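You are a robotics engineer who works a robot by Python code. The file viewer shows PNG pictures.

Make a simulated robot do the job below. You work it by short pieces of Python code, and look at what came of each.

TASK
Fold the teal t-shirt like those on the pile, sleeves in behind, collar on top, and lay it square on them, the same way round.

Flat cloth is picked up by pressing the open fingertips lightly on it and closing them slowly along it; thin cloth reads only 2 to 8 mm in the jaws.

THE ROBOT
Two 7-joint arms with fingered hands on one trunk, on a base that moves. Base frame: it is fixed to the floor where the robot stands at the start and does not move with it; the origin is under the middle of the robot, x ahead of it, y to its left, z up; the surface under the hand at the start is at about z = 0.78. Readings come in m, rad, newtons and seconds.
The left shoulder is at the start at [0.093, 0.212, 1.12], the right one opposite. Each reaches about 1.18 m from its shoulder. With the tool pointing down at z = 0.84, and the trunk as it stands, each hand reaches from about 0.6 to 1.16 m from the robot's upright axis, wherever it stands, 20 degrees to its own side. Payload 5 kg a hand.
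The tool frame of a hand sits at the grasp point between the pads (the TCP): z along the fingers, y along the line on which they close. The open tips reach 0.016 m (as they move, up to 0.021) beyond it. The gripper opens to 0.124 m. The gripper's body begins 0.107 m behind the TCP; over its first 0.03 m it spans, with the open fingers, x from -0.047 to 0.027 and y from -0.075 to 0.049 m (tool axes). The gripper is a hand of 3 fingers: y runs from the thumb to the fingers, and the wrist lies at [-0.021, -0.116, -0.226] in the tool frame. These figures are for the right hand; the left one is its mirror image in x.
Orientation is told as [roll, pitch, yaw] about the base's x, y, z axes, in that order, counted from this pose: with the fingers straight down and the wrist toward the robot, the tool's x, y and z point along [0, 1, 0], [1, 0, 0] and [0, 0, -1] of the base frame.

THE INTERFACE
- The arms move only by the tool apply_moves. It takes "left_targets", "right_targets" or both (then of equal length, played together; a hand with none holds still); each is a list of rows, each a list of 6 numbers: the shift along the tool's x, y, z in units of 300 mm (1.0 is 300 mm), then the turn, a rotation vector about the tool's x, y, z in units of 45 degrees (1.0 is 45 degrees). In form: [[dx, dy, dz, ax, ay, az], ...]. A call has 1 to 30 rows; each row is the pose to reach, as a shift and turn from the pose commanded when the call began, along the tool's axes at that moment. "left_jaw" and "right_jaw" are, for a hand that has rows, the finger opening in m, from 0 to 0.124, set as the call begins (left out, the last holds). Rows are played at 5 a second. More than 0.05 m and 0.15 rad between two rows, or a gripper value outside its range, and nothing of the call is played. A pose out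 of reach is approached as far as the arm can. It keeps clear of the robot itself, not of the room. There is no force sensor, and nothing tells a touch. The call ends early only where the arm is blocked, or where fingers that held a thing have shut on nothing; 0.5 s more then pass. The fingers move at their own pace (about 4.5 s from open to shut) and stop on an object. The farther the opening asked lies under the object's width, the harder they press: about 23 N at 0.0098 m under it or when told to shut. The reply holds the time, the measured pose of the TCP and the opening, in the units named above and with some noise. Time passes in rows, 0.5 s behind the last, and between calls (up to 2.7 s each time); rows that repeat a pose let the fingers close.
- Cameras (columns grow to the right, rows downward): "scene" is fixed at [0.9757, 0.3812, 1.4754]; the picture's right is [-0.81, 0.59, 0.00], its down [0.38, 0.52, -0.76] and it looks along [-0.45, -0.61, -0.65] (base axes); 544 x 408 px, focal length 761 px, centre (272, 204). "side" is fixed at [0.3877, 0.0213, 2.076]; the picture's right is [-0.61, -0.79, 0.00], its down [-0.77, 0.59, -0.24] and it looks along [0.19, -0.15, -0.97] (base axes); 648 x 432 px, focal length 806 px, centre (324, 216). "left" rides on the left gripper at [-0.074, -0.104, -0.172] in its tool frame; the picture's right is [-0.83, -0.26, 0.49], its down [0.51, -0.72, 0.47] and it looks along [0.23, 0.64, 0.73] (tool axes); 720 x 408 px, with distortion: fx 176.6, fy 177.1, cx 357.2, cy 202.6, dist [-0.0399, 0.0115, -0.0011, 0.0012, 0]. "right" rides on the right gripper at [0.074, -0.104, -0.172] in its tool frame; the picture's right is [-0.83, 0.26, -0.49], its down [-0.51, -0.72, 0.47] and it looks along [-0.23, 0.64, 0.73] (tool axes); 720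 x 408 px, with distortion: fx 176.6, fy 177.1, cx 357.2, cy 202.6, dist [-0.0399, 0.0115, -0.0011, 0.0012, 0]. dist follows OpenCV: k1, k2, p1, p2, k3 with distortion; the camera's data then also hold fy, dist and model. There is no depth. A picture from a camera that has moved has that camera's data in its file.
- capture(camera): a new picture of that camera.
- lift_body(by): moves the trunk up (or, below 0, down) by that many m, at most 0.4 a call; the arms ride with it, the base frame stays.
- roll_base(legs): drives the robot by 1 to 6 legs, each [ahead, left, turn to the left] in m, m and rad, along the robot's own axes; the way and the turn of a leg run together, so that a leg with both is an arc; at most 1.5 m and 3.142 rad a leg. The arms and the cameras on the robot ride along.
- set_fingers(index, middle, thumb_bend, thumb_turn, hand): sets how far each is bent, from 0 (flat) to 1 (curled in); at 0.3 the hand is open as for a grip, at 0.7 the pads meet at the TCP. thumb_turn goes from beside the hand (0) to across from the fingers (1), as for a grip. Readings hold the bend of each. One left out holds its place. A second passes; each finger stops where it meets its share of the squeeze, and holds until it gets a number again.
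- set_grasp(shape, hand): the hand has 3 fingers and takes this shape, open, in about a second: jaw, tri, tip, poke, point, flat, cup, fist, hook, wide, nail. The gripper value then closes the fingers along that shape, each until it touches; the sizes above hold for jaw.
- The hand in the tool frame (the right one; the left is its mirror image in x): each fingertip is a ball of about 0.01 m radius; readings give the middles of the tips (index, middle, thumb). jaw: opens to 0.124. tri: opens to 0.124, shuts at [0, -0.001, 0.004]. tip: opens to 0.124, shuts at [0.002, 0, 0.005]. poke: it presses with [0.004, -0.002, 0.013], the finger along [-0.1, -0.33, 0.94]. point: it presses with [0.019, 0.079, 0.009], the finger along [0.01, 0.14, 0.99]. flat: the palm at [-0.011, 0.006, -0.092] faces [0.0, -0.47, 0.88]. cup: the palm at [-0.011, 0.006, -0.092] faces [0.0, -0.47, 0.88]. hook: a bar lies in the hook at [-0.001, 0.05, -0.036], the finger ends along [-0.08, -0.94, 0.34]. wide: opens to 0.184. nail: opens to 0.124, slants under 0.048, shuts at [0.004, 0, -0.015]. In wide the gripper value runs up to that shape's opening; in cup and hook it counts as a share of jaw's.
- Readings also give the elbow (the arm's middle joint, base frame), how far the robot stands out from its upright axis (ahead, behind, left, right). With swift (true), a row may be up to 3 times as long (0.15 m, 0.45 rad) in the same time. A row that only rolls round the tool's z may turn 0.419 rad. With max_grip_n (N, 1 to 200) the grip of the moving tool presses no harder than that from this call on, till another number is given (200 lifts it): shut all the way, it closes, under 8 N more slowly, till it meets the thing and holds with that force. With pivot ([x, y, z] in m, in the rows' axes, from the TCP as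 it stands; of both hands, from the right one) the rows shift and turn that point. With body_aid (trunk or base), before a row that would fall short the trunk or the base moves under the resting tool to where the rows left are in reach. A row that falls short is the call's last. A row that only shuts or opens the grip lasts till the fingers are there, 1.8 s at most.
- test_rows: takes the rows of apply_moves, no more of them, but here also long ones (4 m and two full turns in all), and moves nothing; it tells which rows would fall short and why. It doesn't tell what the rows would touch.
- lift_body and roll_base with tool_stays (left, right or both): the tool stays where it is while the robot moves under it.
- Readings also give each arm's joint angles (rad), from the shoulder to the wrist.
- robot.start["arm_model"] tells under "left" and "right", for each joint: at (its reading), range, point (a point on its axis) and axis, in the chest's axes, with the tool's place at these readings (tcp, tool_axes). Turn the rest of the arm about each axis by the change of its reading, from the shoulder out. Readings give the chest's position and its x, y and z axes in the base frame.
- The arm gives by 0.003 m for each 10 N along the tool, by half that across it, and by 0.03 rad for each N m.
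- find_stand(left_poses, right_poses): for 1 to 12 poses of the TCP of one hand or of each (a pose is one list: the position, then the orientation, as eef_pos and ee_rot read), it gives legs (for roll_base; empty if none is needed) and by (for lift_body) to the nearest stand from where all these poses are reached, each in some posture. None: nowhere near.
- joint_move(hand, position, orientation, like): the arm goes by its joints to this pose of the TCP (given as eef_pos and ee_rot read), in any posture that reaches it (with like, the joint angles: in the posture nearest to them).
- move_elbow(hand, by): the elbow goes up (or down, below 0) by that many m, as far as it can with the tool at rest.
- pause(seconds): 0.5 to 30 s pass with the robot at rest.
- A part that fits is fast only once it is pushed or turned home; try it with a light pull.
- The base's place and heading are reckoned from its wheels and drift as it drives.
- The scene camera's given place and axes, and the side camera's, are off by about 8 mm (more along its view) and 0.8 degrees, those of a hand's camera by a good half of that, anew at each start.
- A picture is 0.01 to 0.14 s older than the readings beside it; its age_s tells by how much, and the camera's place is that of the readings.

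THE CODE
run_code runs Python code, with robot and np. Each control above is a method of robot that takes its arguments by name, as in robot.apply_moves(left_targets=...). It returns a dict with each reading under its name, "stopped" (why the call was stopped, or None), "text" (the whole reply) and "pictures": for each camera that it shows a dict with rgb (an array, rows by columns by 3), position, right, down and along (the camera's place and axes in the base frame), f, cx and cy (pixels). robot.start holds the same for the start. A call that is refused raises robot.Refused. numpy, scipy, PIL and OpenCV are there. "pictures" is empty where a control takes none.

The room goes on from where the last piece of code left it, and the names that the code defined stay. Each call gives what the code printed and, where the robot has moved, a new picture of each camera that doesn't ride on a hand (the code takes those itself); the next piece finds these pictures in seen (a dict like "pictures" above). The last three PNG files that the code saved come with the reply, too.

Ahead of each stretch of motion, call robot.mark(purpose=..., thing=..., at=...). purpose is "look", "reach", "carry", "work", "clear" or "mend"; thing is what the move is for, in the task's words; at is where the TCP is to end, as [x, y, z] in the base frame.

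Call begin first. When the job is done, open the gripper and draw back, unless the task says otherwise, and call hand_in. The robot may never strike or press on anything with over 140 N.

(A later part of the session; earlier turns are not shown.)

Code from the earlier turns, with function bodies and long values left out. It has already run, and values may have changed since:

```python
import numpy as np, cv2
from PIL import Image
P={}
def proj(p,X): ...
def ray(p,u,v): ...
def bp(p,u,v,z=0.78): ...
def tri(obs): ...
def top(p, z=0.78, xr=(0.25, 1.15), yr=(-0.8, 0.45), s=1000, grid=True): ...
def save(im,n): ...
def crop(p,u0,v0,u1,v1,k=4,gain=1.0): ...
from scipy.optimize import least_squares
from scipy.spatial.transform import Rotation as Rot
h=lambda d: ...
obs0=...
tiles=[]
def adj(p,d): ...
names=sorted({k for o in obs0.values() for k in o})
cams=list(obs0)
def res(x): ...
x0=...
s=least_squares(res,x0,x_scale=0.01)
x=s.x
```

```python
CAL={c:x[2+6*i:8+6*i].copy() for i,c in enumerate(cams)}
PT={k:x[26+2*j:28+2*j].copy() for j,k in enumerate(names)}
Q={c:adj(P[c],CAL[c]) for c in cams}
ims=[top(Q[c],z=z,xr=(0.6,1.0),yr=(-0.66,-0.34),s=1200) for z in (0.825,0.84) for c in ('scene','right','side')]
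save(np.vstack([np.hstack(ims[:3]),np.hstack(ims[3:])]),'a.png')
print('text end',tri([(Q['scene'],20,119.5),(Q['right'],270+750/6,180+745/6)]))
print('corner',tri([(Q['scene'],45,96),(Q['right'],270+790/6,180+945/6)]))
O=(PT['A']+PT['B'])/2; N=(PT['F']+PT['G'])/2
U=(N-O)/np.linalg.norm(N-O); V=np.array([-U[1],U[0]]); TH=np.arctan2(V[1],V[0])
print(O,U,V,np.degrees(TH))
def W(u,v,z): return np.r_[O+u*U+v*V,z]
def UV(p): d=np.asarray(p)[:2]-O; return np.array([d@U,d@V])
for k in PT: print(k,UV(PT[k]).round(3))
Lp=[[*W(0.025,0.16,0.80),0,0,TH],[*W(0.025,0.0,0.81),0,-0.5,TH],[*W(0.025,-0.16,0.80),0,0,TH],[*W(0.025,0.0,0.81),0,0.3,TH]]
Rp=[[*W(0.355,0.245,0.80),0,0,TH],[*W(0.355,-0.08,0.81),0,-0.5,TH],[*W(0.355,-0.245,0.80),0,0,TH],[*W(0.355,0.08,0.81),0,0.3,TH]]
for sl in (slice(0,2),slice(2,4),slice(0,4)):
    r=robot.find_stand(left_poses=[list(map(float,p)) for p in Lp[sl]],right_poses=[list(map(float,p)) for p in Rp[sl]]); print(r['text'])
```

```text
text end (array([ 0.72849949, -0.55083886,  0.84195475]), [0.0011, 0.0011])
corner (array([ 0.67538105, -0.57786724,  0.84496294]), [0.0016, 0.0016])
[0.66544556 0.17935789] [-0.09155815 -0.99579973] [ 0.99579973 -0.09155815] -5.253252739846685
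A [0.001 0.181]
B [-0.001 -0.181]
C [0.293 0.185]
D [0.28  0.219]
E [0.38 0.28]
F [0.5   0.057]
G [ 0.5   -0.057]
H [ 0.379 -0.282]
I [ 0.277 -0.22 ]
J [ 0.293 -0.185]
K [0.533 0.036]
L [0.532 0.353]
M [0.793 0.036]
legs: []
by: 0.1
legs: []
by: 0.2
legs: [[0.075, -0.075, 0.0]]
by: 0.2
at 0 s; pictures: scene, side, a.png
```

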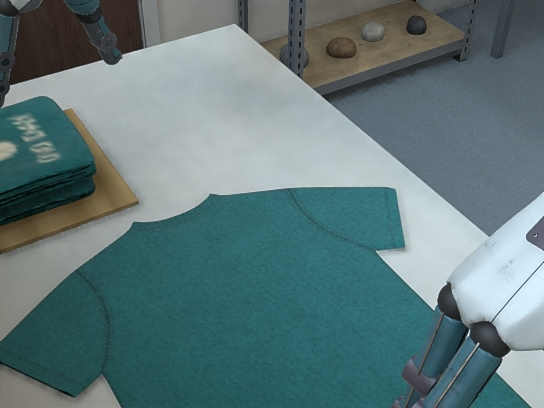

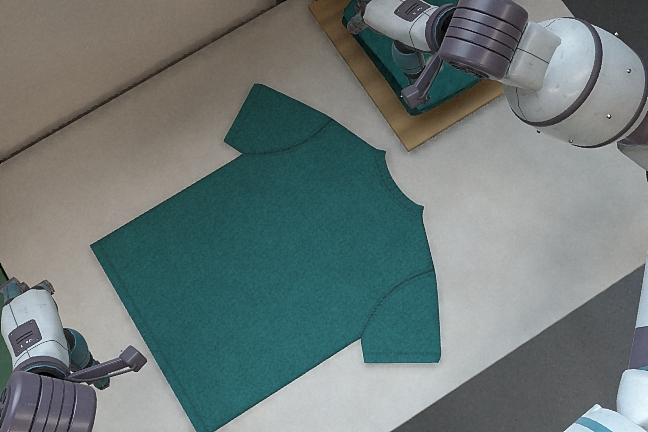

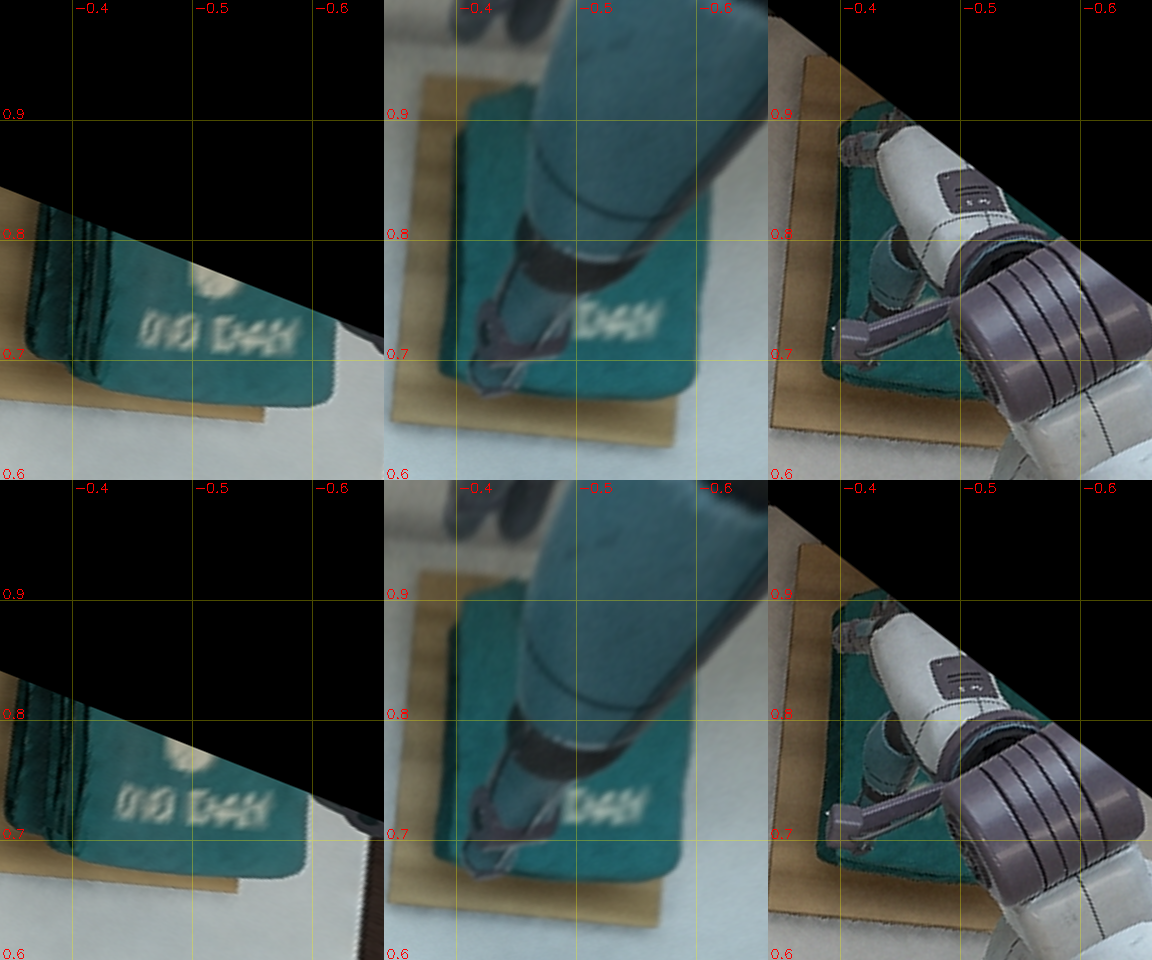

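```python
AM=robot.start['arm_model']
R0=np.array([[0,1,0],[1,0,0],[0,0,-1.]]).T
def RR(rpy): return Rot.from_euler('xyz',rpy).as_matrix()@R0
def RPY(R): return Rot.from_matrix(R@R0.T).as_euler('xyz')
def fk(hand,q,chest):
    m=AM[hand]; R=np.eye(3); t=np.zeros(3); pts=[];axs=[]
    for i in range(7):
        a=np.array(m['axis'][i]); a/=np.linalg.norm(a); p=np.array(m['point'][i])
        pts.append(R@p+t); axs.append(R@a)
        Ri=Rot.from_rotvec(a*(q[i]-m['at'][i])).as_matrix()
        t=R@(p-Ri@p)+t; R=R@Ri
    cp,cR=chest
    T=Rot.from_matrix(np.array(m['tool_axes']).T).as_matrix()
    return cp+cR@(R@np.array(m['tcp'])+t), cR@R@T, np.array([cp+cR@p for p in pts]), np.array([cR@a for a in axs])
def chest_of(r): return np.array(r['chest position']), Rot.from_matrix(np.array(r['chest axes']).T).as_matrix()
def ik(hand,p,R,chest,q0,it=150):
    rg=np.array(AM[hand]['range']); q=np.array(q0,float); mid=rg.mean(1); half=(rg[:,1]-rg[:,0])/2
    for _ in range(it):
        pp,Rr,pts,axs=fk(hand,q,chest)
        e=np.r_[p-pp,0.3*Rot.from_matrix(R@Rr.T).as_rotvec()]
        J=np.vstack([np.cross(axs,pp-pts).T,0.3*axs.T])
        Ji=J.T@np.linalg.inv(J@J.T+1e-4*np.eye(6))
        g=-((q-mid)/half)**7*0.1
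        dq=Ji@e+(np.eye(7)-Ji@J)@g
        n=np.abs(dq).max(); dq*=min(1,0.15/(n+1e-9))
        q=np.clip(q+dq,rg[:,0],rg[:,1])
        if n<5e-4:break
    pp,Rr,pts,axs=fk(hand,q,chest)
    return q,np.linalg.norm(p-pp),np.linalg.norm(Rot.from_matrix(R@Rr.T).as_rotvec()),np.minimum(q-rg[:,0],rg[:,1]-q).min(),pts
C0=chest_of(robot.start)
print(fk('right',robot.start['right_joint angles'],C0)[:3])
def moved(ch,dx,dy,th=0):
    Rz=Rot.from_euler('z',th).as_matrix(); return Rz@ch[0]+[dx,dy,0],Rz@ch[1]
for dx in (0,-0.15,-0.22):
  print('base',dx)
  for hand,PP in (('left',Lp),('right',Rp)):
    q=robot.start[hand+'_joint angles']
    for p in PP:
        q,ep,er,mg,pts=ik(hand,np.array(p[:3]),RR(p[3:]),moved(C0,dx,0),q)
        print(' ',hand,np.round(p,2),q.round(2),round(ep,3),round(er,3),'mg',round(mg,2),'elb',pts[3].round(2))
```

```text
(array([ 0.72866165, -0.35376419,  1.01629611]), array([[-0.00357378,  0.99998734,  0.0035416 ],
       [ 0.99998681,  0.00356067,  0.00370215],
       [ 0.00368949,  0.00355478, -0.99998688]]), array([[ 0.09248714, -0.128     ,  1.12027859],
       [ 0.09248714, -0.2117    ,  1.12027859],
       [ 0.15566945, -0.3317725 ,  1.07353793],
       [ 0.33309047, -0.60329534,  0.98249359],
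       [ 0.44061503, -0.54674536,  1.06321099],
       [ 0.61211392, -0.37633951,  1.24125288],
       [ 0.64535713, -0.37604791,  1.19744622]]))
base 0
  left [ 0.82  0.14  0.8   0.    0.   -0.09] [ 1.75  0.76 -1.22  1.81  0.78 -1.29  0.93] 0.0 0.0 mg 0.7 elb [0.44 0.52 0.98]
  left [ 0.66  0.15  0.81  0.   -0.5  -0.09] [ 1.45  1.05 -1.25  2.4   0.   -1.24  1.37] 0.0 0.0 mg 0.11 elb [0.3  0.61 0.95]
  left [ 0.5   0.17  0.8   0.    0.   -0.09] [ 1.66  1.16 -1.35  2.51  0.62 -1.47  1.35] 0.053 0.101 mg 0.0 elb [0.29 0.64 1.02]
  left [ 0.66  0.15  0.81  0.    0.3  -0.09] [ 1.98  0.91 -1.48  2.07  1.14 -1.41  1.08] 0.0 0.0 mg 0.45 elb [0.41 0.57 1.06]
  right [ 0.88 -0.2   0.8   0.    0.   -0.09] [ 1.64  0.7  -1.    1.66  0.68 -1.38  0.88] 0.0 0.0 mg 0.63 elb [ 0.43 -0.5   0.94]
  right [ 0.55 -0.17  0.81  0.   -0.5  -0.09] [ 1.02  0.98 -0.97  2.51 -0.23 -1.59  1.29] 0.066 0.124 mg 0.0 elb [ 0.23 -0.59  0.86]
  right [ 0.39 -0.15  0.8   0.    0.   -0.09] [ 1.27  1.1  -1.16  2.51  0.4  -1.88  1.55] 0.178 0.391 mg 0.0 elb [ 0.26 -0.62  0.93]
  right [ 0.71 -0.18  0.81  0.    0.3  -0.09] [ 1.96  0.89 -1.43  1.95  1.12 -1.45  1.15] 0.0 0.0 mg 0.56 elb [ 0.41 -0.56  1.06]
base -0.15
  left [ 0.82  0.14  0.8   0.    0.   -0.09] [ 1.78  0.52 -1.1   1.31  0.8  -1.19  0.63] 0.0 0.0 mg 0.81 elb [0.35 0.42 0.97]
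  left [ 0.66  0.15  0.81  0.   -0.5  -0.09] [ 1.44  0.87 -1.06  2.05  0.14 -1.07  1.15] 0.0 0.0 mg 0.47 elb [0.2  0.56 0.91]
  left [ 0.5   0.17  0.8   0.    0.   -0.09] [ 1.67  1.01 -1.23  2.26  0.73 -1.37  1.14] 0.0 0.0 mg 0.25 elb [0.2  0.6  0.99]
  left [ 0.66  0.15  0.81  0.    0.3  -0.09] [ 1.98  0.72 -1.42  1.63  1.17 -1.36  0.83] 0.0 0.0 mg 0.64 elb [0.32 0.5  1.05]
  right [ 0.88 -0.2   0.8   0.    0.   -0.09] [ 1.73  0.41 -0.88  1.1   0.62 -1.24  0.58] 0.0 0.0 mg 0.76 elb [ 0.36 -0.38  0.95]
  right [ 0.55 -0.17  0.81  0.   -0.5  -0.09] [ 1.2   0.86 -0.91  2.32 -0.05 -1.41  1.2 ] 0.0 0.0 mg 0.2 elb [ 0.15 -0.56  0.86]
  right [ 0.39 -0.15  0.8   0.    0.   -0.09] [ 1.76  1.02 -1.43  2.51  0.63 -1.62  1.55] 0.01 0.019 mg 0.0 elb [ 0.2  -0.6   1.01]
  right [ 0.71 -0.18  0.81  0.    0.3  -0.09] [ 2.    0.69 -1.43  1.48  1.16 -1.37  0.9 ] 0.0 0.0 mg 0.64 elb [ 0.33 -0.49  1.06]
base -0.22
  left [ 0.82  0.14  0.8   0.    0.   -0.09] [ 1.84  0.38 -1.09  0.99  0.84 -1.1   0.47] 0.0 0.0 mg 0.78 elb [0.31 0.36 0.99]
  left [ 0.66  0.15  0.81  0.   -0.5  -0.09] [ 1.49  0.78 -1.04  1.86  0.19 -0.99  1.07] 0.0 0.0 mg 0.65 elb [0.17 0.53 0.91]
  left [ 0.5   0.17  0.8   0.    0.   -0.09] [ 1.69  0.93 -1.21  2.09  0.76 -1.33  1.04] 0.0 0.0 mg 0.43 elb [0.16 0.58 0.99]
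  left [ 0.66  0.15  0.81  0.    0.3  -0.09] [ 1.97  0.61 -1.38  1.39  1.18 -1.35  0.69] 0.0 0.0 mg 0.66 elb [0.28 0.46 1.05]
  right [ 0.88 -0.2   0.8   0.    0.   -0.09] [ 1.84  0.23 -0.8   0.67  0.59 -1.1   0.39] 0.0 0.0 mg 0.63 elb [ 0.33 -0.3   0.99]
  right [ 0.55 -0.17  0.81  0.   -0.5  -0.09] [ 1.2   0.75 -0.81  2.15 -0.01 -1.33  1.08] 0.0 0.0 mg 0.36 elb [ 0.1  -0.52  0.83]
  right [ 0.39 -0.15  0.8   0.    0.   -0.09] [ 1.71  0.97 -1.32  2.37  0.66 -1.57  1.42] 0.0 0.0 mg 0.14 elb [ 0.15 -0.59  0.99]
  right [ 0.71 -0.18  0.81  0.    0.3  -0.09] [ 1.99  0.56 -1.37  1.21  1.16 -1.35  0.75] 0.0 0.0 mg 0.65 elb [ 0.29 -0.43  1.05]
at 0 s; pictures: none, as the robot has not moved
```

```python
def ORI(yaw,tilt=0.0,axis=None):
    """hand yawed (rel. to shirt frame), then leaned: positive tilt moves the wrist toward +V (or toward 'axis' given as a 2-vector)"""
    R=Rot.from_euler('z',TH+yaw).as_matrix()@R0
    a=V if axis is None else np.asarray(axis)
    return Rot.from_rotvec(np.cross([0,0,1],np.r_[a,0])*tilt).as_matrix()@R
d2r=np.radians
for dx in (-0.17,-0.2):
  print('base',dx)
  for hand,PP in (('left',[(W(.04,.163,.8),ORI(-d2r(90))),(W(.05,.03,.82),ORI(-d2r(90),-.7)),(W(.04,-.163,.8),ORI(-d2r(90))),(W(.05,-.03,.82),ORI(-d2r(90),.7))]),
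                  ('right',[(W(.36,.227,.8),ORI(0)),(W(.36,-.03,.82),ORI(0,-.4)),(W(.36,-.227,.8),ORI(0)),(W(.36,.03,.82),ORI(0,.6))])):
    q=robot.start[hand+'_joint angles']
    for p,R in PP:
        q,ep,er,mg,pts=ik(hand,p,R,moved(C0,dx,0),q)
        print(' ',hand,np.round(p,2),q.round(2),round(ep,3),round(er,3),'mg',round(mg,2),'elb',pts[3].round(2),'wr',pts[5].round(2))
```

```text
base -0.17
  left [0.82 0.12 0.8 ] [ 2.    0.14 -1.    0.27  1.64 -1.54 -1.59] 0.013 0.016 mg 0.24 elb [0.4  0.25 1.06] wr [0.84 0.24 1.03]
  left [0.69 0.13 0.82] [ 1.54  0.76 -0.92  1.7   1.36 -0.9  -1.22] 0.0 0.0 mg 0.81 elb [0.23 0.52 0.92] wr [0.57 0.25 1.01]
  left [0.5  0.15 0.8 ] [ 1.62  0.89 -1.04  1.83  1.75 -1.3  -0.87] 0.0 0.0 mg 0.68 elb [0.21 0.57 0.97] wr [0.53 0.27 1.03]
  left [0.63 0.13 0.82] [ 1.96  0.35 -1.41  0.68  2.21 -1.87 -1.  ] 0.0 0.0 mg 0.13 elb [0.38 0.34 1.03] wr [0.8  0.23 0.98]
  right [ 0.86 -0.2   0.8 ] [ 1.73  0.41 -0.87  1.09  0.62 -1.24  0.57] 0.0 0.0 mg 0.77 elb [ 0.34 -0.38  0.95] wr [ 0.74 -0.21  1.03]
  right [ 0.6  -0.18  0.82] [ 1.32  0.81 -0.87  2.14  0.16 -1.38  1.1 ] 0.0 0.0 mg 0.37 elb [ 0.17 -0.54  0.87] wr [ 0.41 -0.18  0.98]
  right [ 0.41 -0.16  0.8 ] [ 1.73  1.01 -1.36  2.45  0.65 -1.58  1.47] 0.0 0.0 mg 0.06 elb [ 0.18 -0.6   1.01] wr [ 0.29 -0.17  1.03]
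  right [ 0.66 -0.18  0.82] [ 2.11  0.62 -1.58  1.32  1.5  -1.49  0.79] 0.0 0.0 mg 0.52 elb [ 0.33 -0.46  1.1 ] wr [ 0.69 -0.21  1.07]
base -0.2
  left [0.82 0.12 0.8 ] [ 2.02  0.11 -0.99  0.21  1.62 -1.52 -1.62] 0.038 0.035 mg 0.18 elb [0.37 0.23 1.07] wr [0.81 0.24 1.03]
  left [0.69 0.13 0.82] [ 1.56  0.71 -0.9   1.61  1.39 -0.92 -1.28] 0.0 0.0 mg 0.91 elb [0.22 0.5  0.92] wr [0.57 0.25 1.01]
  left [0.5  0.15 0.8 ] [ 1.66  0.85 -1.06  1.74  1.76 -1.31 -0.91] 0.0 0.0 mg 0.69 elb [0.2  0.55 0.97] wr [0.53 0.27 1.03]
  left [0.63 0.13 0.82] [ 1.99  0.16 -1.35  0.28  2.08 -2.   -1.17] 0.0 0.0 mg 0.0 elb [0.36 0.25 1.04] wr [0.8  0.23 0.98]
  right [ 0.86 -0.2   0.8 ] [ 1.75  0.33 -0.8   0.93  0.58 -1.2   0.48] 0.0 0.0 mg 0.73 elb [ 0.32 -0.34  0.96] wr [ 0.74 -0.21  1.03]
  right [ 0.6  -0.18  0.82] [ 1.28  0.73 -0.78  2.07  0.15 -1.35  1.  ] 0.0 0.0 mg 0.45 elb [ 0.15 -0.51  0.85] wr [ 0.41 -0.18  0.98]
  right [ 0.41 -0.16  0.8 ] [ 1.7   0.98 -1.3   2.38  0.66 -1.57  1.41] 0.0 0.0 mg 0.13 elb [ 0.16 -0.59  0.99] wr [ 0.29 -0.17  1.03]
  right [ 0.66 -0.18  0.82] [ 2.11  0.57 -1.56  1.2   1.5  -1.49  0.73] 0.0 0.0 mg 0.52 elb [ 0.31 -0.44  1.09] wr [ 0.69 -0.21  1.07]
at 0 s; pictures: none, as the robot has not moved
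```

```python
for dx,dy in ((-0.10,0),(-0.13,0),(-0.14,0.04)):
  print('base',dx,dy)
  for hand,PP in (('left',[(W(.04,.163,.8),ORI(-d2r(90))),(W(.05,.02,.82),ORI(-d2r(90),-.75)),(W(.04,-.163,.8),ORI(-d2r(90))),(W(.05,-.02,.82),ORI(-d2r(90),.7))]),
                  ('right',[(W(.36,.24,.8),ORI(d2r(90))),(W(.35,-.055,.82),ORI(d2r(90),-.75)),(W(.36,-.24,.8),ORI(d2r(90))),(W(.36,-.24,.8),ORI(d2r(75))),(W(.35,.055,.82),ORI(d2r(90),.7))])):
    q=robot.start[hand+'_joint angles']
    for p,R in PP:
        q,ep,er,mg,pts=ik(hand,p,R,moved(C0,dx,dy),q)
        print(' ',hand,np.round(p,2),q.round(2),round(ep,3),round(er,3),'mg',round(mg,2),'elb',pts[3].round(2),'wr',pts[5].round(2))
rs=[robot.capture(camera='scene') for _ in range(8)]
print(rs[0].keys()); 
if 'left_eef_pos' in rs[0]: print(np.array([r['left_eef_pos'] for r in rs]), [r['t'] for r in rs])
```

```text
base -0.1 0
  left [0.82 0.12 0.8 ] [ 1.89  0.4  -1.11  0.84  1.76 -1.47 -1.3 ] 0.0 0.0 mg 0.54 elb [0.43 0.37 1.01] wr [0.86 0.24 1.03]
  left [0.68 0.13 0.82] [ 1.55  0.94 -1.05  1.95  1.27 -0.75 -1.04] 0.0 0.0 mg 0.56 elb [0.25 0.58 0.95] wr [0.55 0.26 1.  ]
  left [0.5  0.15 0.8 ] [ 1.61  1.01 -1.09  2.02  1.75 -1.21 -0.79] 0.0 0.0 mg 0.49 elb [0.24 0.6  0.98] wr [0.53 0.27 1.03]
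  left [0.64 0.13 0.82] [ 1.91  0.52 -1.37  1.05  2.22 -1.76 -0.84] 0.0 0.0 mg 0.25 elb [0.41 0.42 1.01] wr [0.81 0.23 0.98]
  right [ 0.87 -0.2   0.8 ] [ 1.9   0.35 -0.93  0.59  1.61 -1.49 -1.35] 0.0 0.0 mg 0.52 elb [ 0.44 -0.35  1.02] wr [ 0.88 -0.32  1.03]
  right [ 0.58 -0.16  0.82] [ 1.28  1.08 -0.85  2.26  0.92 -0.83 -0.64] 0.0 0.0 mg 0.25 elb [ 0.17 -0.62  0.94] wr [ 0.43 -0.27  1.  ]
  right [ 0.39 -0.16  0.8 ] [ 1.33  1.15 -0.87  2.34  1.56 -1.13 -0.47] 0.0 0.0 mg 0.17 elb [ 0.16 -0.64  0.97] wr [ 0.4  -0.27  1.03]
  right [ 0.39 -0.16  0.8 ] [ 1.3   1.2  -0.87  2.41  1.37 -1.05 -0.15] 0.0 0.0 mg 0.1 elb [ 0.14 -0.65  0.98] wr [ 0.37 -0.27  1.03]
  right [ 0.69 -0.17  0.82] [ 1.89  0.52 -1.28  0.88  2.18 -1.76 -0.83] 0.0 0.0 mg 0.25 elb [ 0.41 -0.42  1.01] wr [ 0.84 -0.3   0.98]
base -0.13 0
  left [0.82 0.12 0.8 ] [ 1.93  0.29 -1.08  0.61  1.73 -1.51 -1.42] 0.0 0.0 mg 0.5 elb [0.42 0.32 1.02] wr [0.86 0.24 1.03]
  left [0.68 0.13 0.82] [ 1.54  0.88 -1.01  1.87  1.31 -0.78 -1.11] 0.0 0.0 mg 0.64 elb [0.24 0.56 0.94] wr [0.55 0.26 1.  ]
  left [0.5  0.15 0.8 ] [ 1.6   0.96 -1.05  1.94  1.75 -1.26 -0.82] 0.0 0.0 mg 0.57 elb [0.23 0.58 0.97] wr [0.53 0.27 1.03]
  left [0.64 0.13 0.82] [ 1.93  0.44 -1.39  0.89  2.22 -1.81 -0.91] 0.0 0.0 mg 0.2 elb [0.4  0.38 1.02] wr [0.81 0.23 0.98]
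  right [ 0.87 -0.2   0.8 ] [ 2.03  0.16 -0.79  0.12  1.44 -1.51 -1.59] 0.006 0.006 mg 0.09 elb [ 0.44 -0.26  1.08] wr [ 0.87 -0.32  1.03]
  right [ 0.58 -0.16  0.82] [ 2.97 -0.4  -0.68  0.03  1.52 -1.81 -3.  ] 0.858 1.942 mg 0.0 elb [ 0.25 -0.    1.45] wr [0.55 0.16 1.73]
  right [ 0.39 -0.16  0.8 ] [ 2.97 -0.4  -0.6   0.03  1.59 -1.79 -3.  ] 0.921 2.381 mg 0.0 elb [ 0.24 -0.01  1.45] wr [0.54 0.16 1.73]
  right [ 0.39 -0.16  0.8 ] [ 2.97 -0.4  -0.51  0.03  1.66 -1.9  -3.  ] 0.915 2.646 mg 0.0 elb [ 0.24 -0.01  1.45] wr [0.54 0.16 1.73]
  right [ 0.69 -0.17  0.82] [ 2.93 -0.4  -1.24  0.03  0.99 -1.99 -2.79] 0.737 2.236 mg 0.0 elb [0.26 0.01 1.42] wr [0.57 0.16 1.7 ]
base -0.14 0.04
  left [0.82 0.12 0.8 ] [ 1.95  0.2  -1.04  0.51  1.68 -1.5  -1.43] 0.0 0.0 mg 0.47 elb [0.42 0.31 1.03] wr [0.86 0.24 1.03]
  left [0.68 0.13 0.82] [ 1.54  0.79 -1.    1.85  1.23 -0.82 -1.05] 0.0 0.0 mg 0.67 elb [0.25 0.57 0.93] wr [0.55 0.26 1.  ]
  left [0.5  0.15 0.8 ] [ 1.61  0.87 -1.06  1.92  1.7  -1.26 -0.76] 0.0 0.0 mg 0.59 elb [0.24 0.6  0.96] wr [0.53 0.27 1.03]
  left [0.64 0.13 0.82] [ 1.93  0.37 -1.37  0.82  2.2  -1.8  -0.9 ] 0.0 0.0 mg 0.2 elb [0.4  0.39 1.02] wr [0.81 0.23 0.98]
  right [ 0.87 -0.2   0.8 ] [ 2.02  0.2  -0.76  0.14  1.42 -1.52 -1.62] 0.017 0.022 mg 0.1 elb [ 0.42 -0.24  1.08] wr [ 0.86 -0.31  1.03]
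  right [ 0.58 -0.16  0.82] [ 2.97 -0.4  -0.64  0.03  1.52 -1.88 -3.  ] 0.874 1.969 mg 0.0 elb [0.23 0.04 1.45] wr [0.54 0.2  1.73]
  right [ 0.39 -0.16  0.8 ] [ 2.97 -0.4  -0.6   0.03  1.55 -1.79 -3.  ] 0.936 2.37 mg 0.0 elb [0.23 0.03 1.45] wr [0.53 0.2  1.73]
  right [ 0.39 -0.16  0.8 ] [ 2.97 -0.4  -0.46  0.03  1.67 -1.84 -3.  ] 0.957 2.648 mg 0.0 elb [0.23 0.03 1.45] wr [0.53 0.19 1.73]
  right [ 0.69 -0.17  0.82] [ 2.97 -0.4  -1.06  0.03  1.11 -1.81 -2.92] 0.805 2.525 mg 0.0 elb [0.24 0.04 1.44] wr [0.54 0.2  1.73]
dict_keys(['stopped', 'text', 'taken', 'pictures'])
at 0 s; pictures: none, as the robot has not moved
```

```python
from scipy.spatial.transform import Slerp
CMD={}; LAST={'r':robot.start}; LOG=[]
def sync(r,hands=('left','right')):
    for hd in hands: CMD[hd]=(np.array(r[hd+'_eef_pos']),RR(r[hd+'_ee_rot']))
def torows(hand,poses):
    p0,Rc=CMD[hand]
    return [[float(a) for a in np.r_[Rc.T@(p-p0)/0.3, Rot.from_matrix(Rc.T@R).as_rotvec()/(np.pi/4)]] for p,R in poses]
def show(r,hands=('left','right')):
    print('t',r['t'],'stopped',r['stopped'])
    for hd in hands:
        p=np.array(r[hd+'_eef_pos']); 
        print(' ',hd,p,'uv',UV(p).round(4),'err mm',((p-CMD[hd][0])*1000).round(1),'rot err',Rot.from_matrix(RR(r[hd+'_ee_rot'])@CMD[hd][1].T).as_rotvec().round(3),'w',r[hd+'_width'],'bend',r[hd+'_bend'])
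def go(left=None,right=None,lj=None,rj=None,quiet=False,**kw):
    a=dict(kw)
    if left is not None and right is not None:
        n=max(len(left),len(right)); left=list(left)+[left[-1]]*(n-len(left)); right=list(right)+[right[-1]]*(n-len(right))
    if left is not None:
        a['left_targets']=torows('left',left)
        if lj is not None:a['left_jaw']=float(lj)
    if right is not None:
        a['right_targets']=torows('right',right)
        if rj is not None:a['right_jaw']=float(rj)
    r=robot.apply_moves(**a)
    if left is not None: CMD['left']=left[-1]
    if right is not None: CMD['right']=right[-1]
    LAST['r']=r; LOG.append(r)
    if not quiet or r['stopped']: show(r,[hd for hd,z in (('left',left),('right',right)) if z is not None])
    if r['stopped']: print(r['text'])
    return r
def test(left=None,right=None):
    a={}
    if left is not None:a['left_targets']=torows('left',left)
    if right is not None:a['right_targets']=torows('right',right)
    print(robot.test_rows(**a)['text'])
def ease(n): 
    s=np.arange(1,n+1)/n; return 0.5*s+0.5*(3*s*s-2*s**3)
def bez(pts,s):
    pts=[np.array(p,float) for p in pts]
    while len(pts)>1: pts=[a*(1-s)+b*s for a,b in zip(pts[:-1],pts[1:])]
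    return pts[0]
def path(start,p1,R1,n,via=(),rs=1.0):
    p0,Ra=start; sl=Slerp([0,1],Rot.from_matrix([Ra,R1]))
    return [(bez([p0,*via,p1],s),sl(min(1,s/rs)).as_matrix()) for s in ease(n)]
def steps(hand,poses):
    ps=[CMD[hand]]+list(poses)
    return round(max(np.linalg.norm(a[0]-b[0]) for a,b in zip(ps[:-1],ps[1:])),4),round(max(Rot.from_matrix(a[1].T@b[1]).magnitude() for a,b in zip(ps[:-1],ps[1:])),3)
def cap(c):
    p=robot.capture(camera=c)['pictures'][c]
    return adj(p,CAL[c]) if c in('scene','side') else p
fl=lambda p:[float(a) for a in p]
robot.mark(purpose='reach',thing='far side of the teal t-shirt: hem corner and sleeve',at=fl(W(.362,.238,.80)))
r=robot.roll_base(legs=[[-0.085,-0.03,0]]); print(r['text']); sync(r)
L=path(CMD['left'],W(.038,.162,.825),ORI(-d2r(90)),15,via=[W(.038,.162,.95)])
Rr=path(CMD['right'],W(.364,.236,.825),ORI(d2r(90)),15,via=[W(.364,.236,.97)])
print(steps('left',L),steps('right',Rr)); test(L,Rr)
```

```text
t: 1.7
left_eef_pos: [0.5906, 0.1905, 1.0272]
left_ee_rot: [0.005, 0.004, -0.009]
left_width: 0.1238
left_shape: jaw
left_bend: [0.3, 0.3, 0.3, 0.97]
left_fingertips: [[-0.009, 0.0705, 0.0045], [0.0156, 0.0712, 0.0048], [0.0006, -0.0721, 0.0023]]
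left_joint angles: [1.871, 0.974, -0.88, 2.185, 1.094, -1.717, 0.986]
left_elbow: [0.2911, 0.563, 1.056]
right_eef_pos: [0.6423, -0.3823, 1.0156]
right_ee_rot: [0.003, -0.003, 0.003]
right_width: 0.1238
right_shape: jaw
right_bend: [0.3, 0.3, 0.3, 0.97]
right_fingertips: [[0.0092, 0.0717, 0.004], [-0.016, 0.0715, 0.0047], [0.0005, -0.0719, 0.0017]]
right_joint angles: [1.536, 0.991, -0.456, 2.0, 1.023, -1.695, 0.609]
right_elbow: [0.246, -0.6319, 0.9819]
trunk travel left (down, up): [-0.31, 0.253]
robot x, y, heading: [-0.0877, -0.0286, 0.002]
stands out: [0.82, 0.29, 0.68, 0.7]
chest position: [-0.0099, -0.029, 1.1313]
chest axes: [[0.824, 0.0002, -0.5666], [-0.0003, 1.0, -0.0002], [0.5666, 0.0003, 0.824]]
(np.float64(0.0301), 0.138) (np.float64(0.0337), 0.123)
every row is in reach
left fingertips at the last pose, as now bent (base frame): [[0.807, 0.057, 0.822], [0.832, 0.054, 0.821], [0.829, 0.198, 0.824]]
right fingertips at the last pose, as now bent (base frame): [[0.864, -0.133, 0.822], [0.889, -0.134, 0.821], [0.86, -0.276, 0.824]]
at 2 s; pictures: scene, side
```

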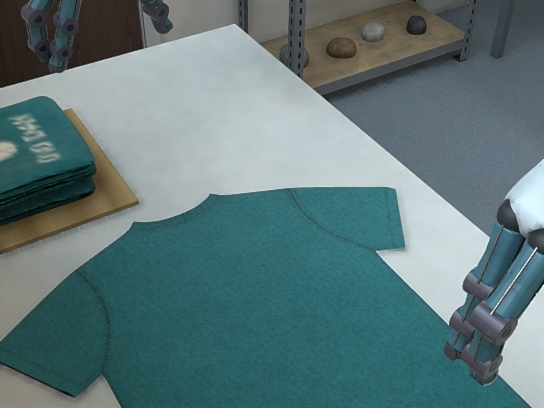

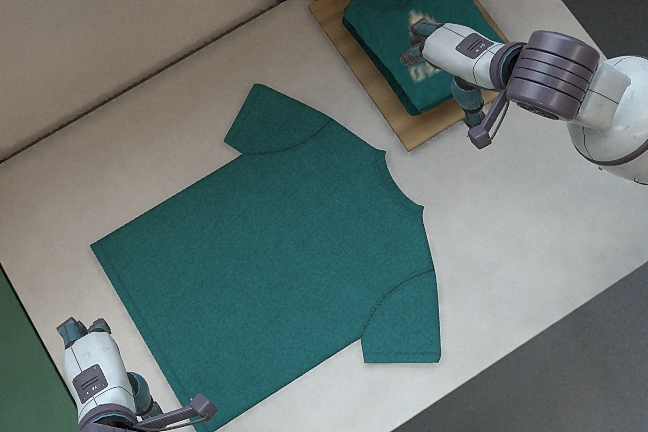

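```python
P1={c:cap(c) for c in ('left','right','side','scene')}; R1read=r
r=go(L,Rr,0.036,0.036); print(r['text'])
P2={c:cap(c) for c in ('left','right','side','scene')}; R2read=r
def tips(r,hd):
    p=np.array(r[hd+'_eef_pos']); R=RR(r[hd+'_ee_rot']); return p+np.array(r[hd+'_fingertips'])@R.T
def overlay(p,pts,k=2,col=(255,0,0),gain=1.2):
    im=cv2.resize(np.clip(p['rgb']*gain,0,255).astype(np.uint8),None,fx=k,fy=k,interpolation=cv2.INTER_CUBIC)
    for X in pts:
        u,v=(proj(p,X)+0.5)*k-0.5
        if abs(u)<5000 and abs(v)<5000: cv2.drawMarker(im,(int(round(u)),int(round(v))),col,cv2.MARKER_CROSS,9,1)
    return im
pts=[np.r_[PT[k],0.7835] for k in PT]
save(overlay(P2['left'],pts+list(tips(r,'left'))),'a.png');save(overlay(P2['right'],pts+list(tips(r,'right'))),'b.png')
save(overlay(P2['side'],pts+list(tips(r,'right'))+list(tips(r,'left'))),'c.png')
```

```text
t 5.2 stopped None
  left [0.8224 0.1264 0.826 ] uv [0.0384 0.1611] err mm [-0.9 -0.3  1. ] rot err [-0.008 -0.003  0.004] w 0.0352 bend [0.59, 0.59, 0.59, 1.0]
  right [ 0.8658 -0.2042  0.8259] uv [0.3636 0.2346] err mm [-1.3  0.5  0.9] rot err [ 0.008 -0.001 -0.001] w 0.0355 bend [0.59, 0.58, 0.59, 1.0]
t: 5.2
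left_eef_pos: [0.8224, 0.1264, 0.826]
left_ee_rot: [0.004, -0.008, -1.658]
left_width: 0.0352
left_shape: jaw
left_bend: [0.59, 0.59, 0.59, 1.0]
left_fingertips: [[-0.0079, 0.0277, 0.0049], [0.0157, 0.0288, 0.0046], [0.0001, -0.0291, 0.0036]]
left_joint angles: [1.827, 0.445, -0.934, 0.944, 1.658, -1.557, -1.257]
left_elbow: [0.4311, 0.3618, 0.989]
right_eef_pos: [0.8658, -0.2042, 0.8259]
right_ee_rot: [0.0, -0.008, 1.478]
right_width: 0.0355
right_shape: jaw
right_bend: [0.59, 0.58, 0.59, 1.0]
right_fingertips: [[0.0072, 0.0266, 0.0047], [-0.0144, 0.0279, 0.0049], [-0.0002, -0.0295, 0.0041]]
right_joint angles: [1.803, 0.346, -0.686, 0.791, 1.403, -1.578, -1.213]
right_elbow: [0.443, -0.381, 0.9801]
left joints allow a turn about the tool's z of: [0.698, -4.189]
right joints allow a turn about the tool's z of: [2.793, -0.349]
trunk travel left (down, up): [-0.31, 0.253]
robot x, y, heading: [-0.0878, -0.0286, 0.002]
stands out: [1.01, 0.29, 0.49, 0.44]
chest position: [-0.0106, -0.029, 1.1308]
chest axes: [[0.824, 0.0003, -0.5666], [-0.0004, 1.0, 0.0], [0.5666, 0.0003, 0.824]]
at 5 s; pictures: scene, side, a.png, b.png, c.png
```

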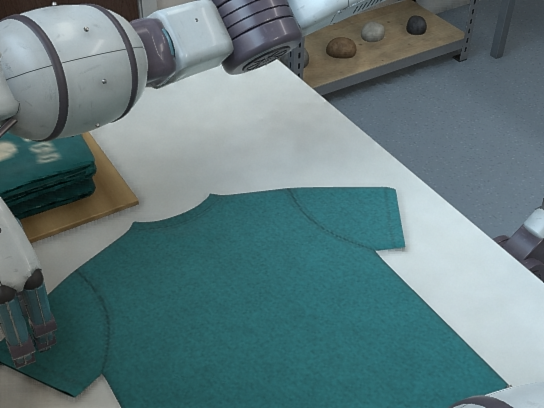

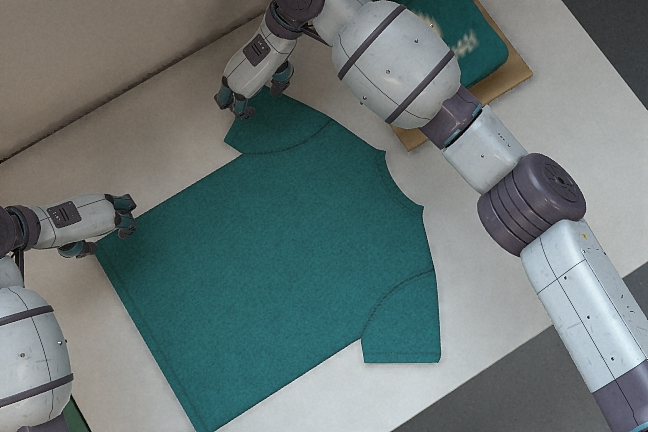

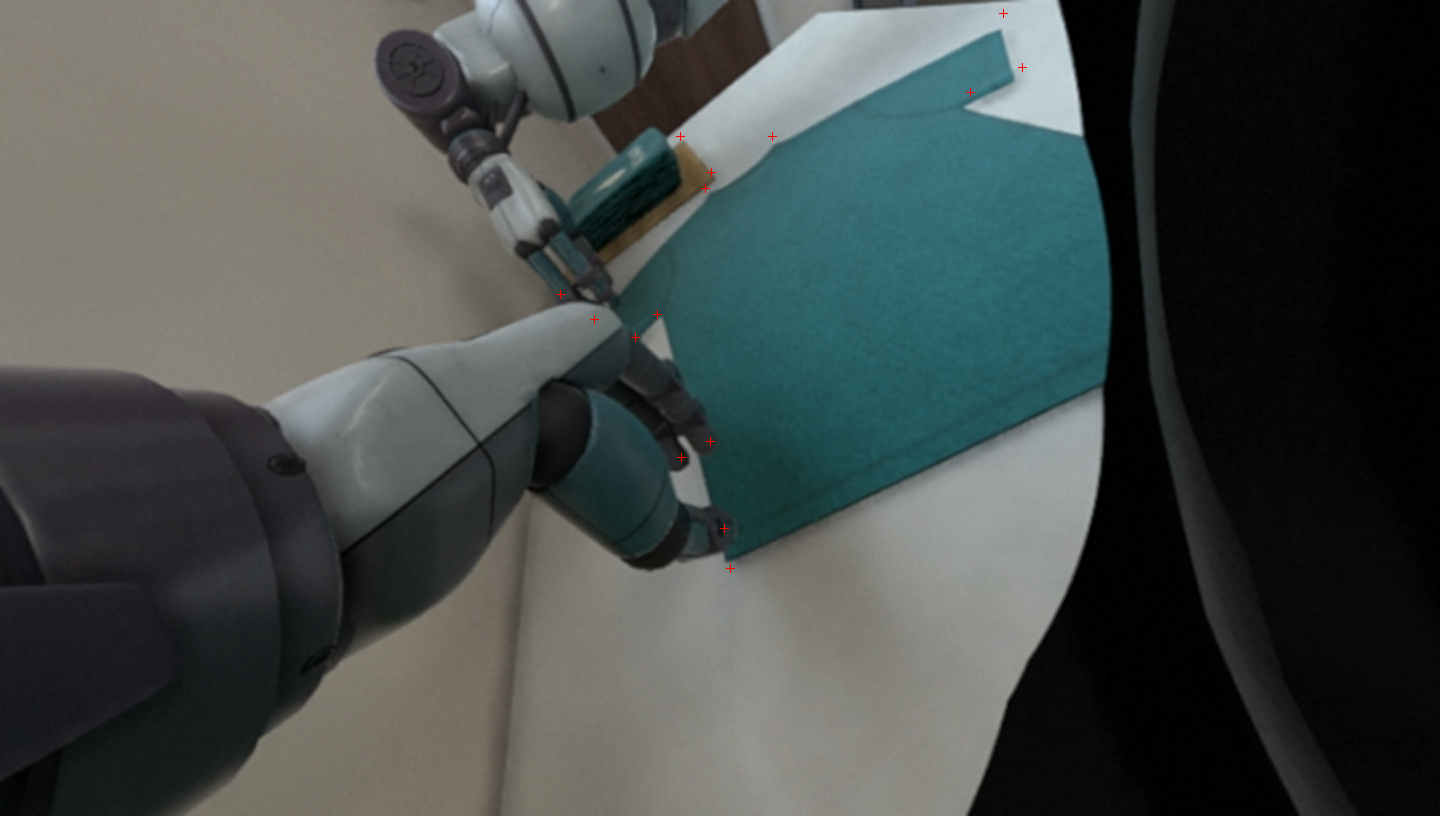

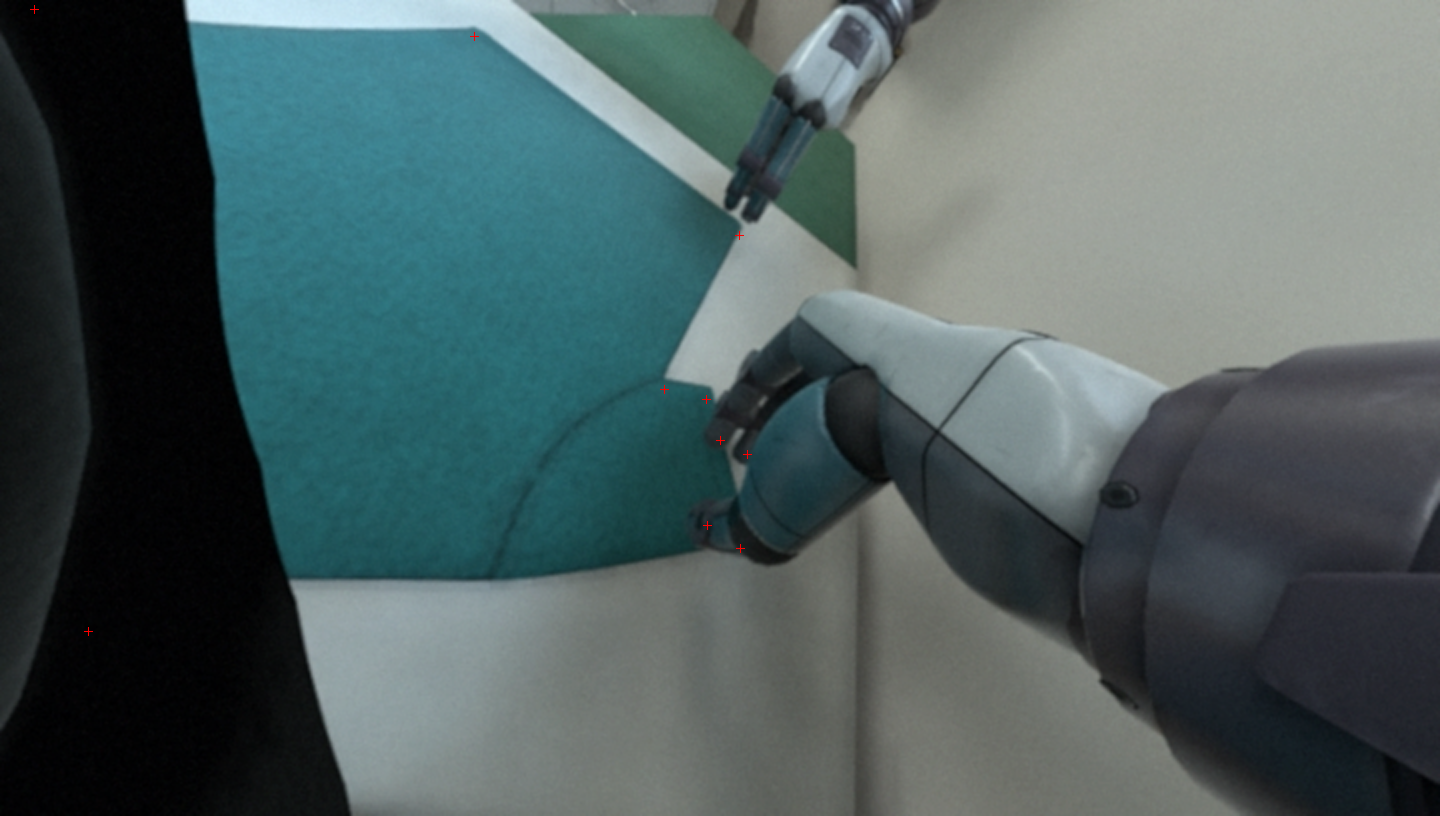

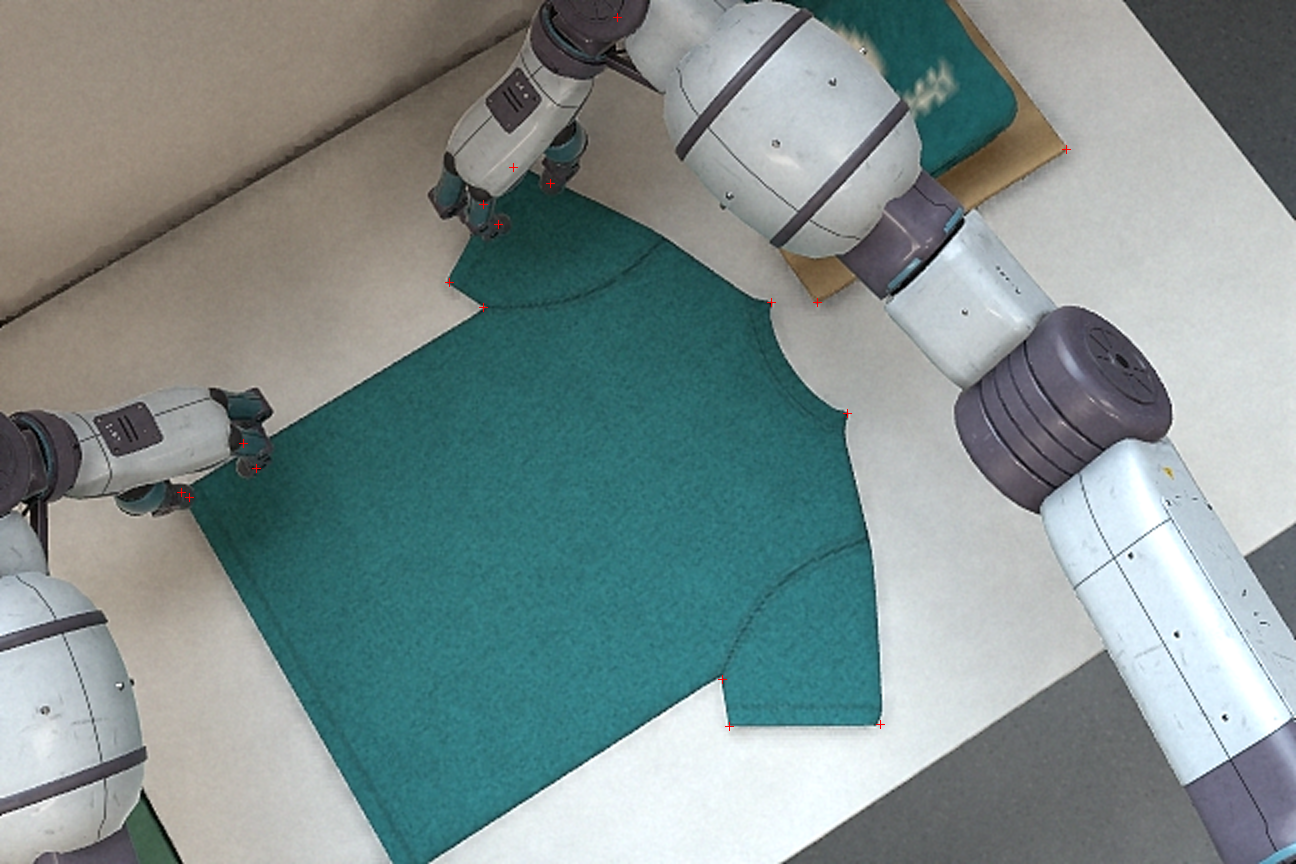

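```python
def adjh(p,d):
    """correction given in the camera's own axes (rides with the hand)"""
    Rc=np.array([p['right'],p['down'],p['along']]).T
    return adj(p,np.r_[Rc@d[:3],Rc@d[3:6]])
obs0['scene']['B']=(511,387.5)
views=[('side',P['side'],obs0['side']),('scene',P['scene'],obs0['scene']),('left',P['left'],obs0['left']),('right',P['right'],obs0['right']),
('left',P2['left'],h(dict(A=(725,560),C=(661,316),G=(773,148),H=(1000,30),I=(1014,80),J=(964,108),K=(716,179),F=(708,192)))),
('right',P2['right'],h(dict(A=(741,224),B=(476,27),C=(665,377),D=(710,388))))]
tl,tr=tips(R2read,'left'),tips(R2read,'right')
tipobs=[(tl[0],(251/2-.25,465/2-.25)),(tl[2],(182/2-.25,495/2-.25)),(tr[0],(499/2-.25,224/2-.25))]
def res(x):
    r=[];z=x[0];zb=x[1]
    for i,c in enumerate(cams):
        d=x[2+6*i:8+6*i]; sp,sr=(0.006,0.010) if c in('side','scene') else (0.003,0.006)
        r+=list(d[:3]/sp)+list(d[3:]/sr)
    k0=26+2*len(names)
    for n,(c,p,ob) in enumerate(views):
        i=cams.index(c); d=x[2+6*i:8+6*i]
        if c in('side','scene'): q=adj(p,d)
        else:
            e=x[k0+6*(n-2):k0+6*(n-1)]; q=adj(adjh(p,d),e); r+=list(e[:3]/0.0022)+list(e[3:]/0.005)
        for k,uv in ob.items():
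            j=names.index(k); X=[*x[26+2*j:28+2*j], z+(zb if k in 'KLM' else 0)]
            r+=list((proj(q,X)-uv)/(0.7 if k not in 'EH' else 2))
        if c=='side':
            for X,uv in tipobs: r+=list((proj(q,X)-uv)/2)
    return np.array(r)
x0=np.r_[x[:2],x[2:14],np.zeros(12),x[26:26+2*len(names)],np.zeros(24)]
s=least_squares(res,x0,x_scale=0.01,loss='soft_l1'); x2=s.x
print(x2[:2],s.cost, np.sqrt(np.diag(np.linalg.inv(s.jac.T@s.jac)))[:2])
for i,c in enumerate(cams): print(c,x2[2+6*i:8+6*i].round(4))
for j,k in enumerate(names): print(k,x2[26+2*j:28+2*j].round(4),UV(x2[26+2*j:28+2*j]).round(4))
print(x2[-24:].reshape(4,6).round(4))
```

```text
[0.7901229  0.00263452] 98.62046460490089 [0.00436733 0.00202478]
side [-0.0001  0.0042  0.0011 -0.0031 -0.006  -0.0011]
scene [-0.0046 -0.0022 -0.0035  0.0145 -0.0041 -0.0046]
left [ 0.0059 -0.0002 -0.0031  0.0126 -0.0014 -0.0168]
right [-0.0011  0.0013 -0.0017 -0.0043 -0.0004 -0.0068]
A [0.8391 0.159 ] [0.0044 0.1748]
B [0.4882 0.1574] [ 0.0381 -0.1745]
C [ 0.8175 -0.1302] [0.2944 0.1798]
D [ 0.8539 -0.1193] [0.2801 0.2151]
E [ 0.904  -0.2242] [0.3801 0.2745]
F [ 0.6727 -0.3229] [0.4995 0.0532]
G [ 0.5596 -0.3122] [ 0.4992 -0.0603]
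H [ 0.3467 -0.171 ] [ 0.378  -0.2854]
I [ 0.4187 -0.0764] [ 0.2772 -0.2223]
J [ 0.4518 -0.0952] [ 0.2929 -0.1876]
K [ 0.6491 -0.3536] [0.5322 0.0326]
L [ 0.9633 -0.3809] [0.5307 0.3479]
M [ 0.6256 -0.612 ] [0.7917 0.0328]
[[ 0.0006 -0.0023 -0.0037 -0.0069 -0.0007  0.0055]
 [ 0.0001  0.0002  0.0004 -0.0011 -0.0006 -0.003 ]
 [ 0.0002  0.0025  0.0057 -0.006  -0.001  -0.0025]
 [-0.0002 -0.0014 -0.0003 -0.0052 -0.001   0.0058]]
at 5 s; pictures: none, as the robot has not moved
```

```python
del obs0['scene']['B']
s=least_squares(res,x0,x_scale=0.01,loss='soft_l1'); x2=s.x
print(x2[:2],s.cost, np.sqrt(np.diag(np.linalg.inv(s.jac.T@s.jac)))[:2])
for i,c in enumerate(cams): print(c,x2[2+6*i:8+6*i].round(4))
for j,k in enumerate(names): print(k,x2[26+2*j:28+2*j].round(4),UV(x2[26+2*j:28+2*j]).round(4))
print(x2[-24:].reshape(4,6).round(4))
```

```text
[0.79003921 0.00242796] 28.464209053974756 [0.00392957 0.00185588]
side [ 0.0012  0.0013 -0.0001 -0.0016 -0.0061  0.0005]
scene [-0.0031 -0.008  -0.0094  0.016   0.0003 -0.0036]
left [ 0.001  -0.0003 -0.0074  0.0116 -0.0018 -0.013 ]
right [-0.0007  0.0022 -0.0001 -0.0019 -0.0013 -0.0003]
A [0.8412 0.1592] [0.0039 0.1769]
B [0.4863 0.1931] [ 0.0027 -0.1797]
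C [ 0.8186 -0.1295] [0.2935 0.1808]
D [ 0.8545 -0.1191] [0.2799 0.2156]
E [ 0.905 -0.224] [0.3798 0.2755]
F [ 0.6743 -0.3227] [0.4991 0.0548]
G [ 0.5618 -0.3121] [ 0.4989 -0.0583]
H [ 0.3488 -0.1724] [ 0.3793 -0.2831]
I [ 0.4205 -0.0779] [ 0.2786 -0.2204]
J [ 0.4534 -0.0965] [ 0.2941 -0.1859]
K [ 0.6508 -0.3534] [0.5318 0.0342]
L [ 0.9637 -0.3813] [0.531  0.3483]
M [ 0.6275 -0.6096] [0.7891 0.0345]
[[-0.      0.0002  0.0001 -0.002  -0.0006  0.001 ]
 [ 0.0003  0.0001 -0.0001 -0.003  -0.0003 -0.0002]
 [-0.001   0.0012  0.0009 -0.0059  0.0011  0.0005]
 [ 0.0001 -0.0012 -0.0005 -0.0017  0.0035  0.0002]]
at 5 s; pictures: none, as the robot has not moved
```

```python
CAL={c:x2[2+6*i:8+6*i].copy() for i,c in enumerate(cams)}
PT={k:x2[26+2*j:28+2*j].copy() for j,k in enumerate(names)}
def cap(c):
    p=robot.capture(camera=c)['pictures'][c]
    return adj(p,CAL[c]) if c in('scene','side') else adjh(p,CAL[c])
RL,RRt=ORI(-d2r(90)),ORI(d2r(90))
r=go(path(CMD['left'],W(.042,.160,.807),RL,3),path(CMD['right'],W(.364,.233,.807),RRt,3))
print(r['left_fingertips'],r['right_fingertips'])
for z in (.803,.799):
    r=go([(W(.042,.160,z),RL)],[(W(.364,.233,z),RRt)]); print(r['left_fingertips'],r['right_fingertips'],r['chest position'])
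    if max(r[hd+'_eef_pos'][2]-z for hd in('left','right'))>0.003: break
```

```text
t 6.3 stopped None
  left [0.82   0.1229 0.8078] uv [0.0421 0.1591] err mm [-0.9  0.   0.8] rot err [ 0.005 -0.     0.004] w 0.0352 bend [0.59, 0.59, 0.59, 1.0]
  right [ 0.8635 -0.204   0.8078] uv [0.3636 0.2323] err mm [-0.6  0.4  0.8] rot err [ 0.007 -0.001 -0.004] w 0.0355 bend [0.59, 0.58, 0.59, 1.0]
[[-0.0079, 0.0277, 0.0049], [0.0157, 0.0288, 0.0046], [0.0001, -0.0291, 0.0036]] [[0.0072, 0.0266, 0.0047], [-0.0144, 0.0279, 0.0049], [-0.0002, -0.0295, 0.0041]]
t 6.8 stopped None
  left [0.8201 0.123  0.8033] uv [0.042  0.1592] err mm [-0.8  0.1  0.3] rot err [ 0.003 -0.     0.004] w 0.0352 bend [0.59, 0.59, 0.59, 1.0]
  right [ 0.8638 -0.204   0.8041] uv [0.3636 0.2326] err mm [-0.3  0.4  1.1] rot err [ 0.009 -0.001 -0.002] w 0.0355 bend [0.59, 0.58, 0.59, 1.0]
[[-0.0079, 0.0277, 0.0049], [0.0157, 0.0288, 0.0046], [0.0001, -0.0291, 0.0036]] [[0.0072, 0.0266, 0.0047], [-0.0144, 0.0279, 0.0049], [-0.0002, -0.0295, 0.0041]] [-0.0108, -0.029, 1.1313]
t 7.4 stopped None
  left [0.8192 0.1232 0.8001] uv [0.0418 0.1583] err mm [-1.7  0.3  1.1] rot err [ 0.003 -0.002  0.004] w 0.0352 bend [0.59, 0.59, 0.59, 1.0]
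  right [ 0.8635 -0.2035  0.8036] uv [0.3631 0.2323] err mm [-0.6  0.9  4.6] rot err [ 0.005 -0.     0.006] w 0.0358 bend [0.59, 0.59, 0.59, 1.0]
[[-0.0079, 0.0277, 0.0049], [0.0157, 0.0288, 0.0046], [0.0001, -0.0291, 0.0036]] [[0.0072, 0.0266, 0.0047], [-0.0153, 0.0272, 0.0052], [0.0003, -0.0296, 0.0029]] [-0.0114, -0.0288, 1.1317]
at 7 s; pictures: scene, side
```

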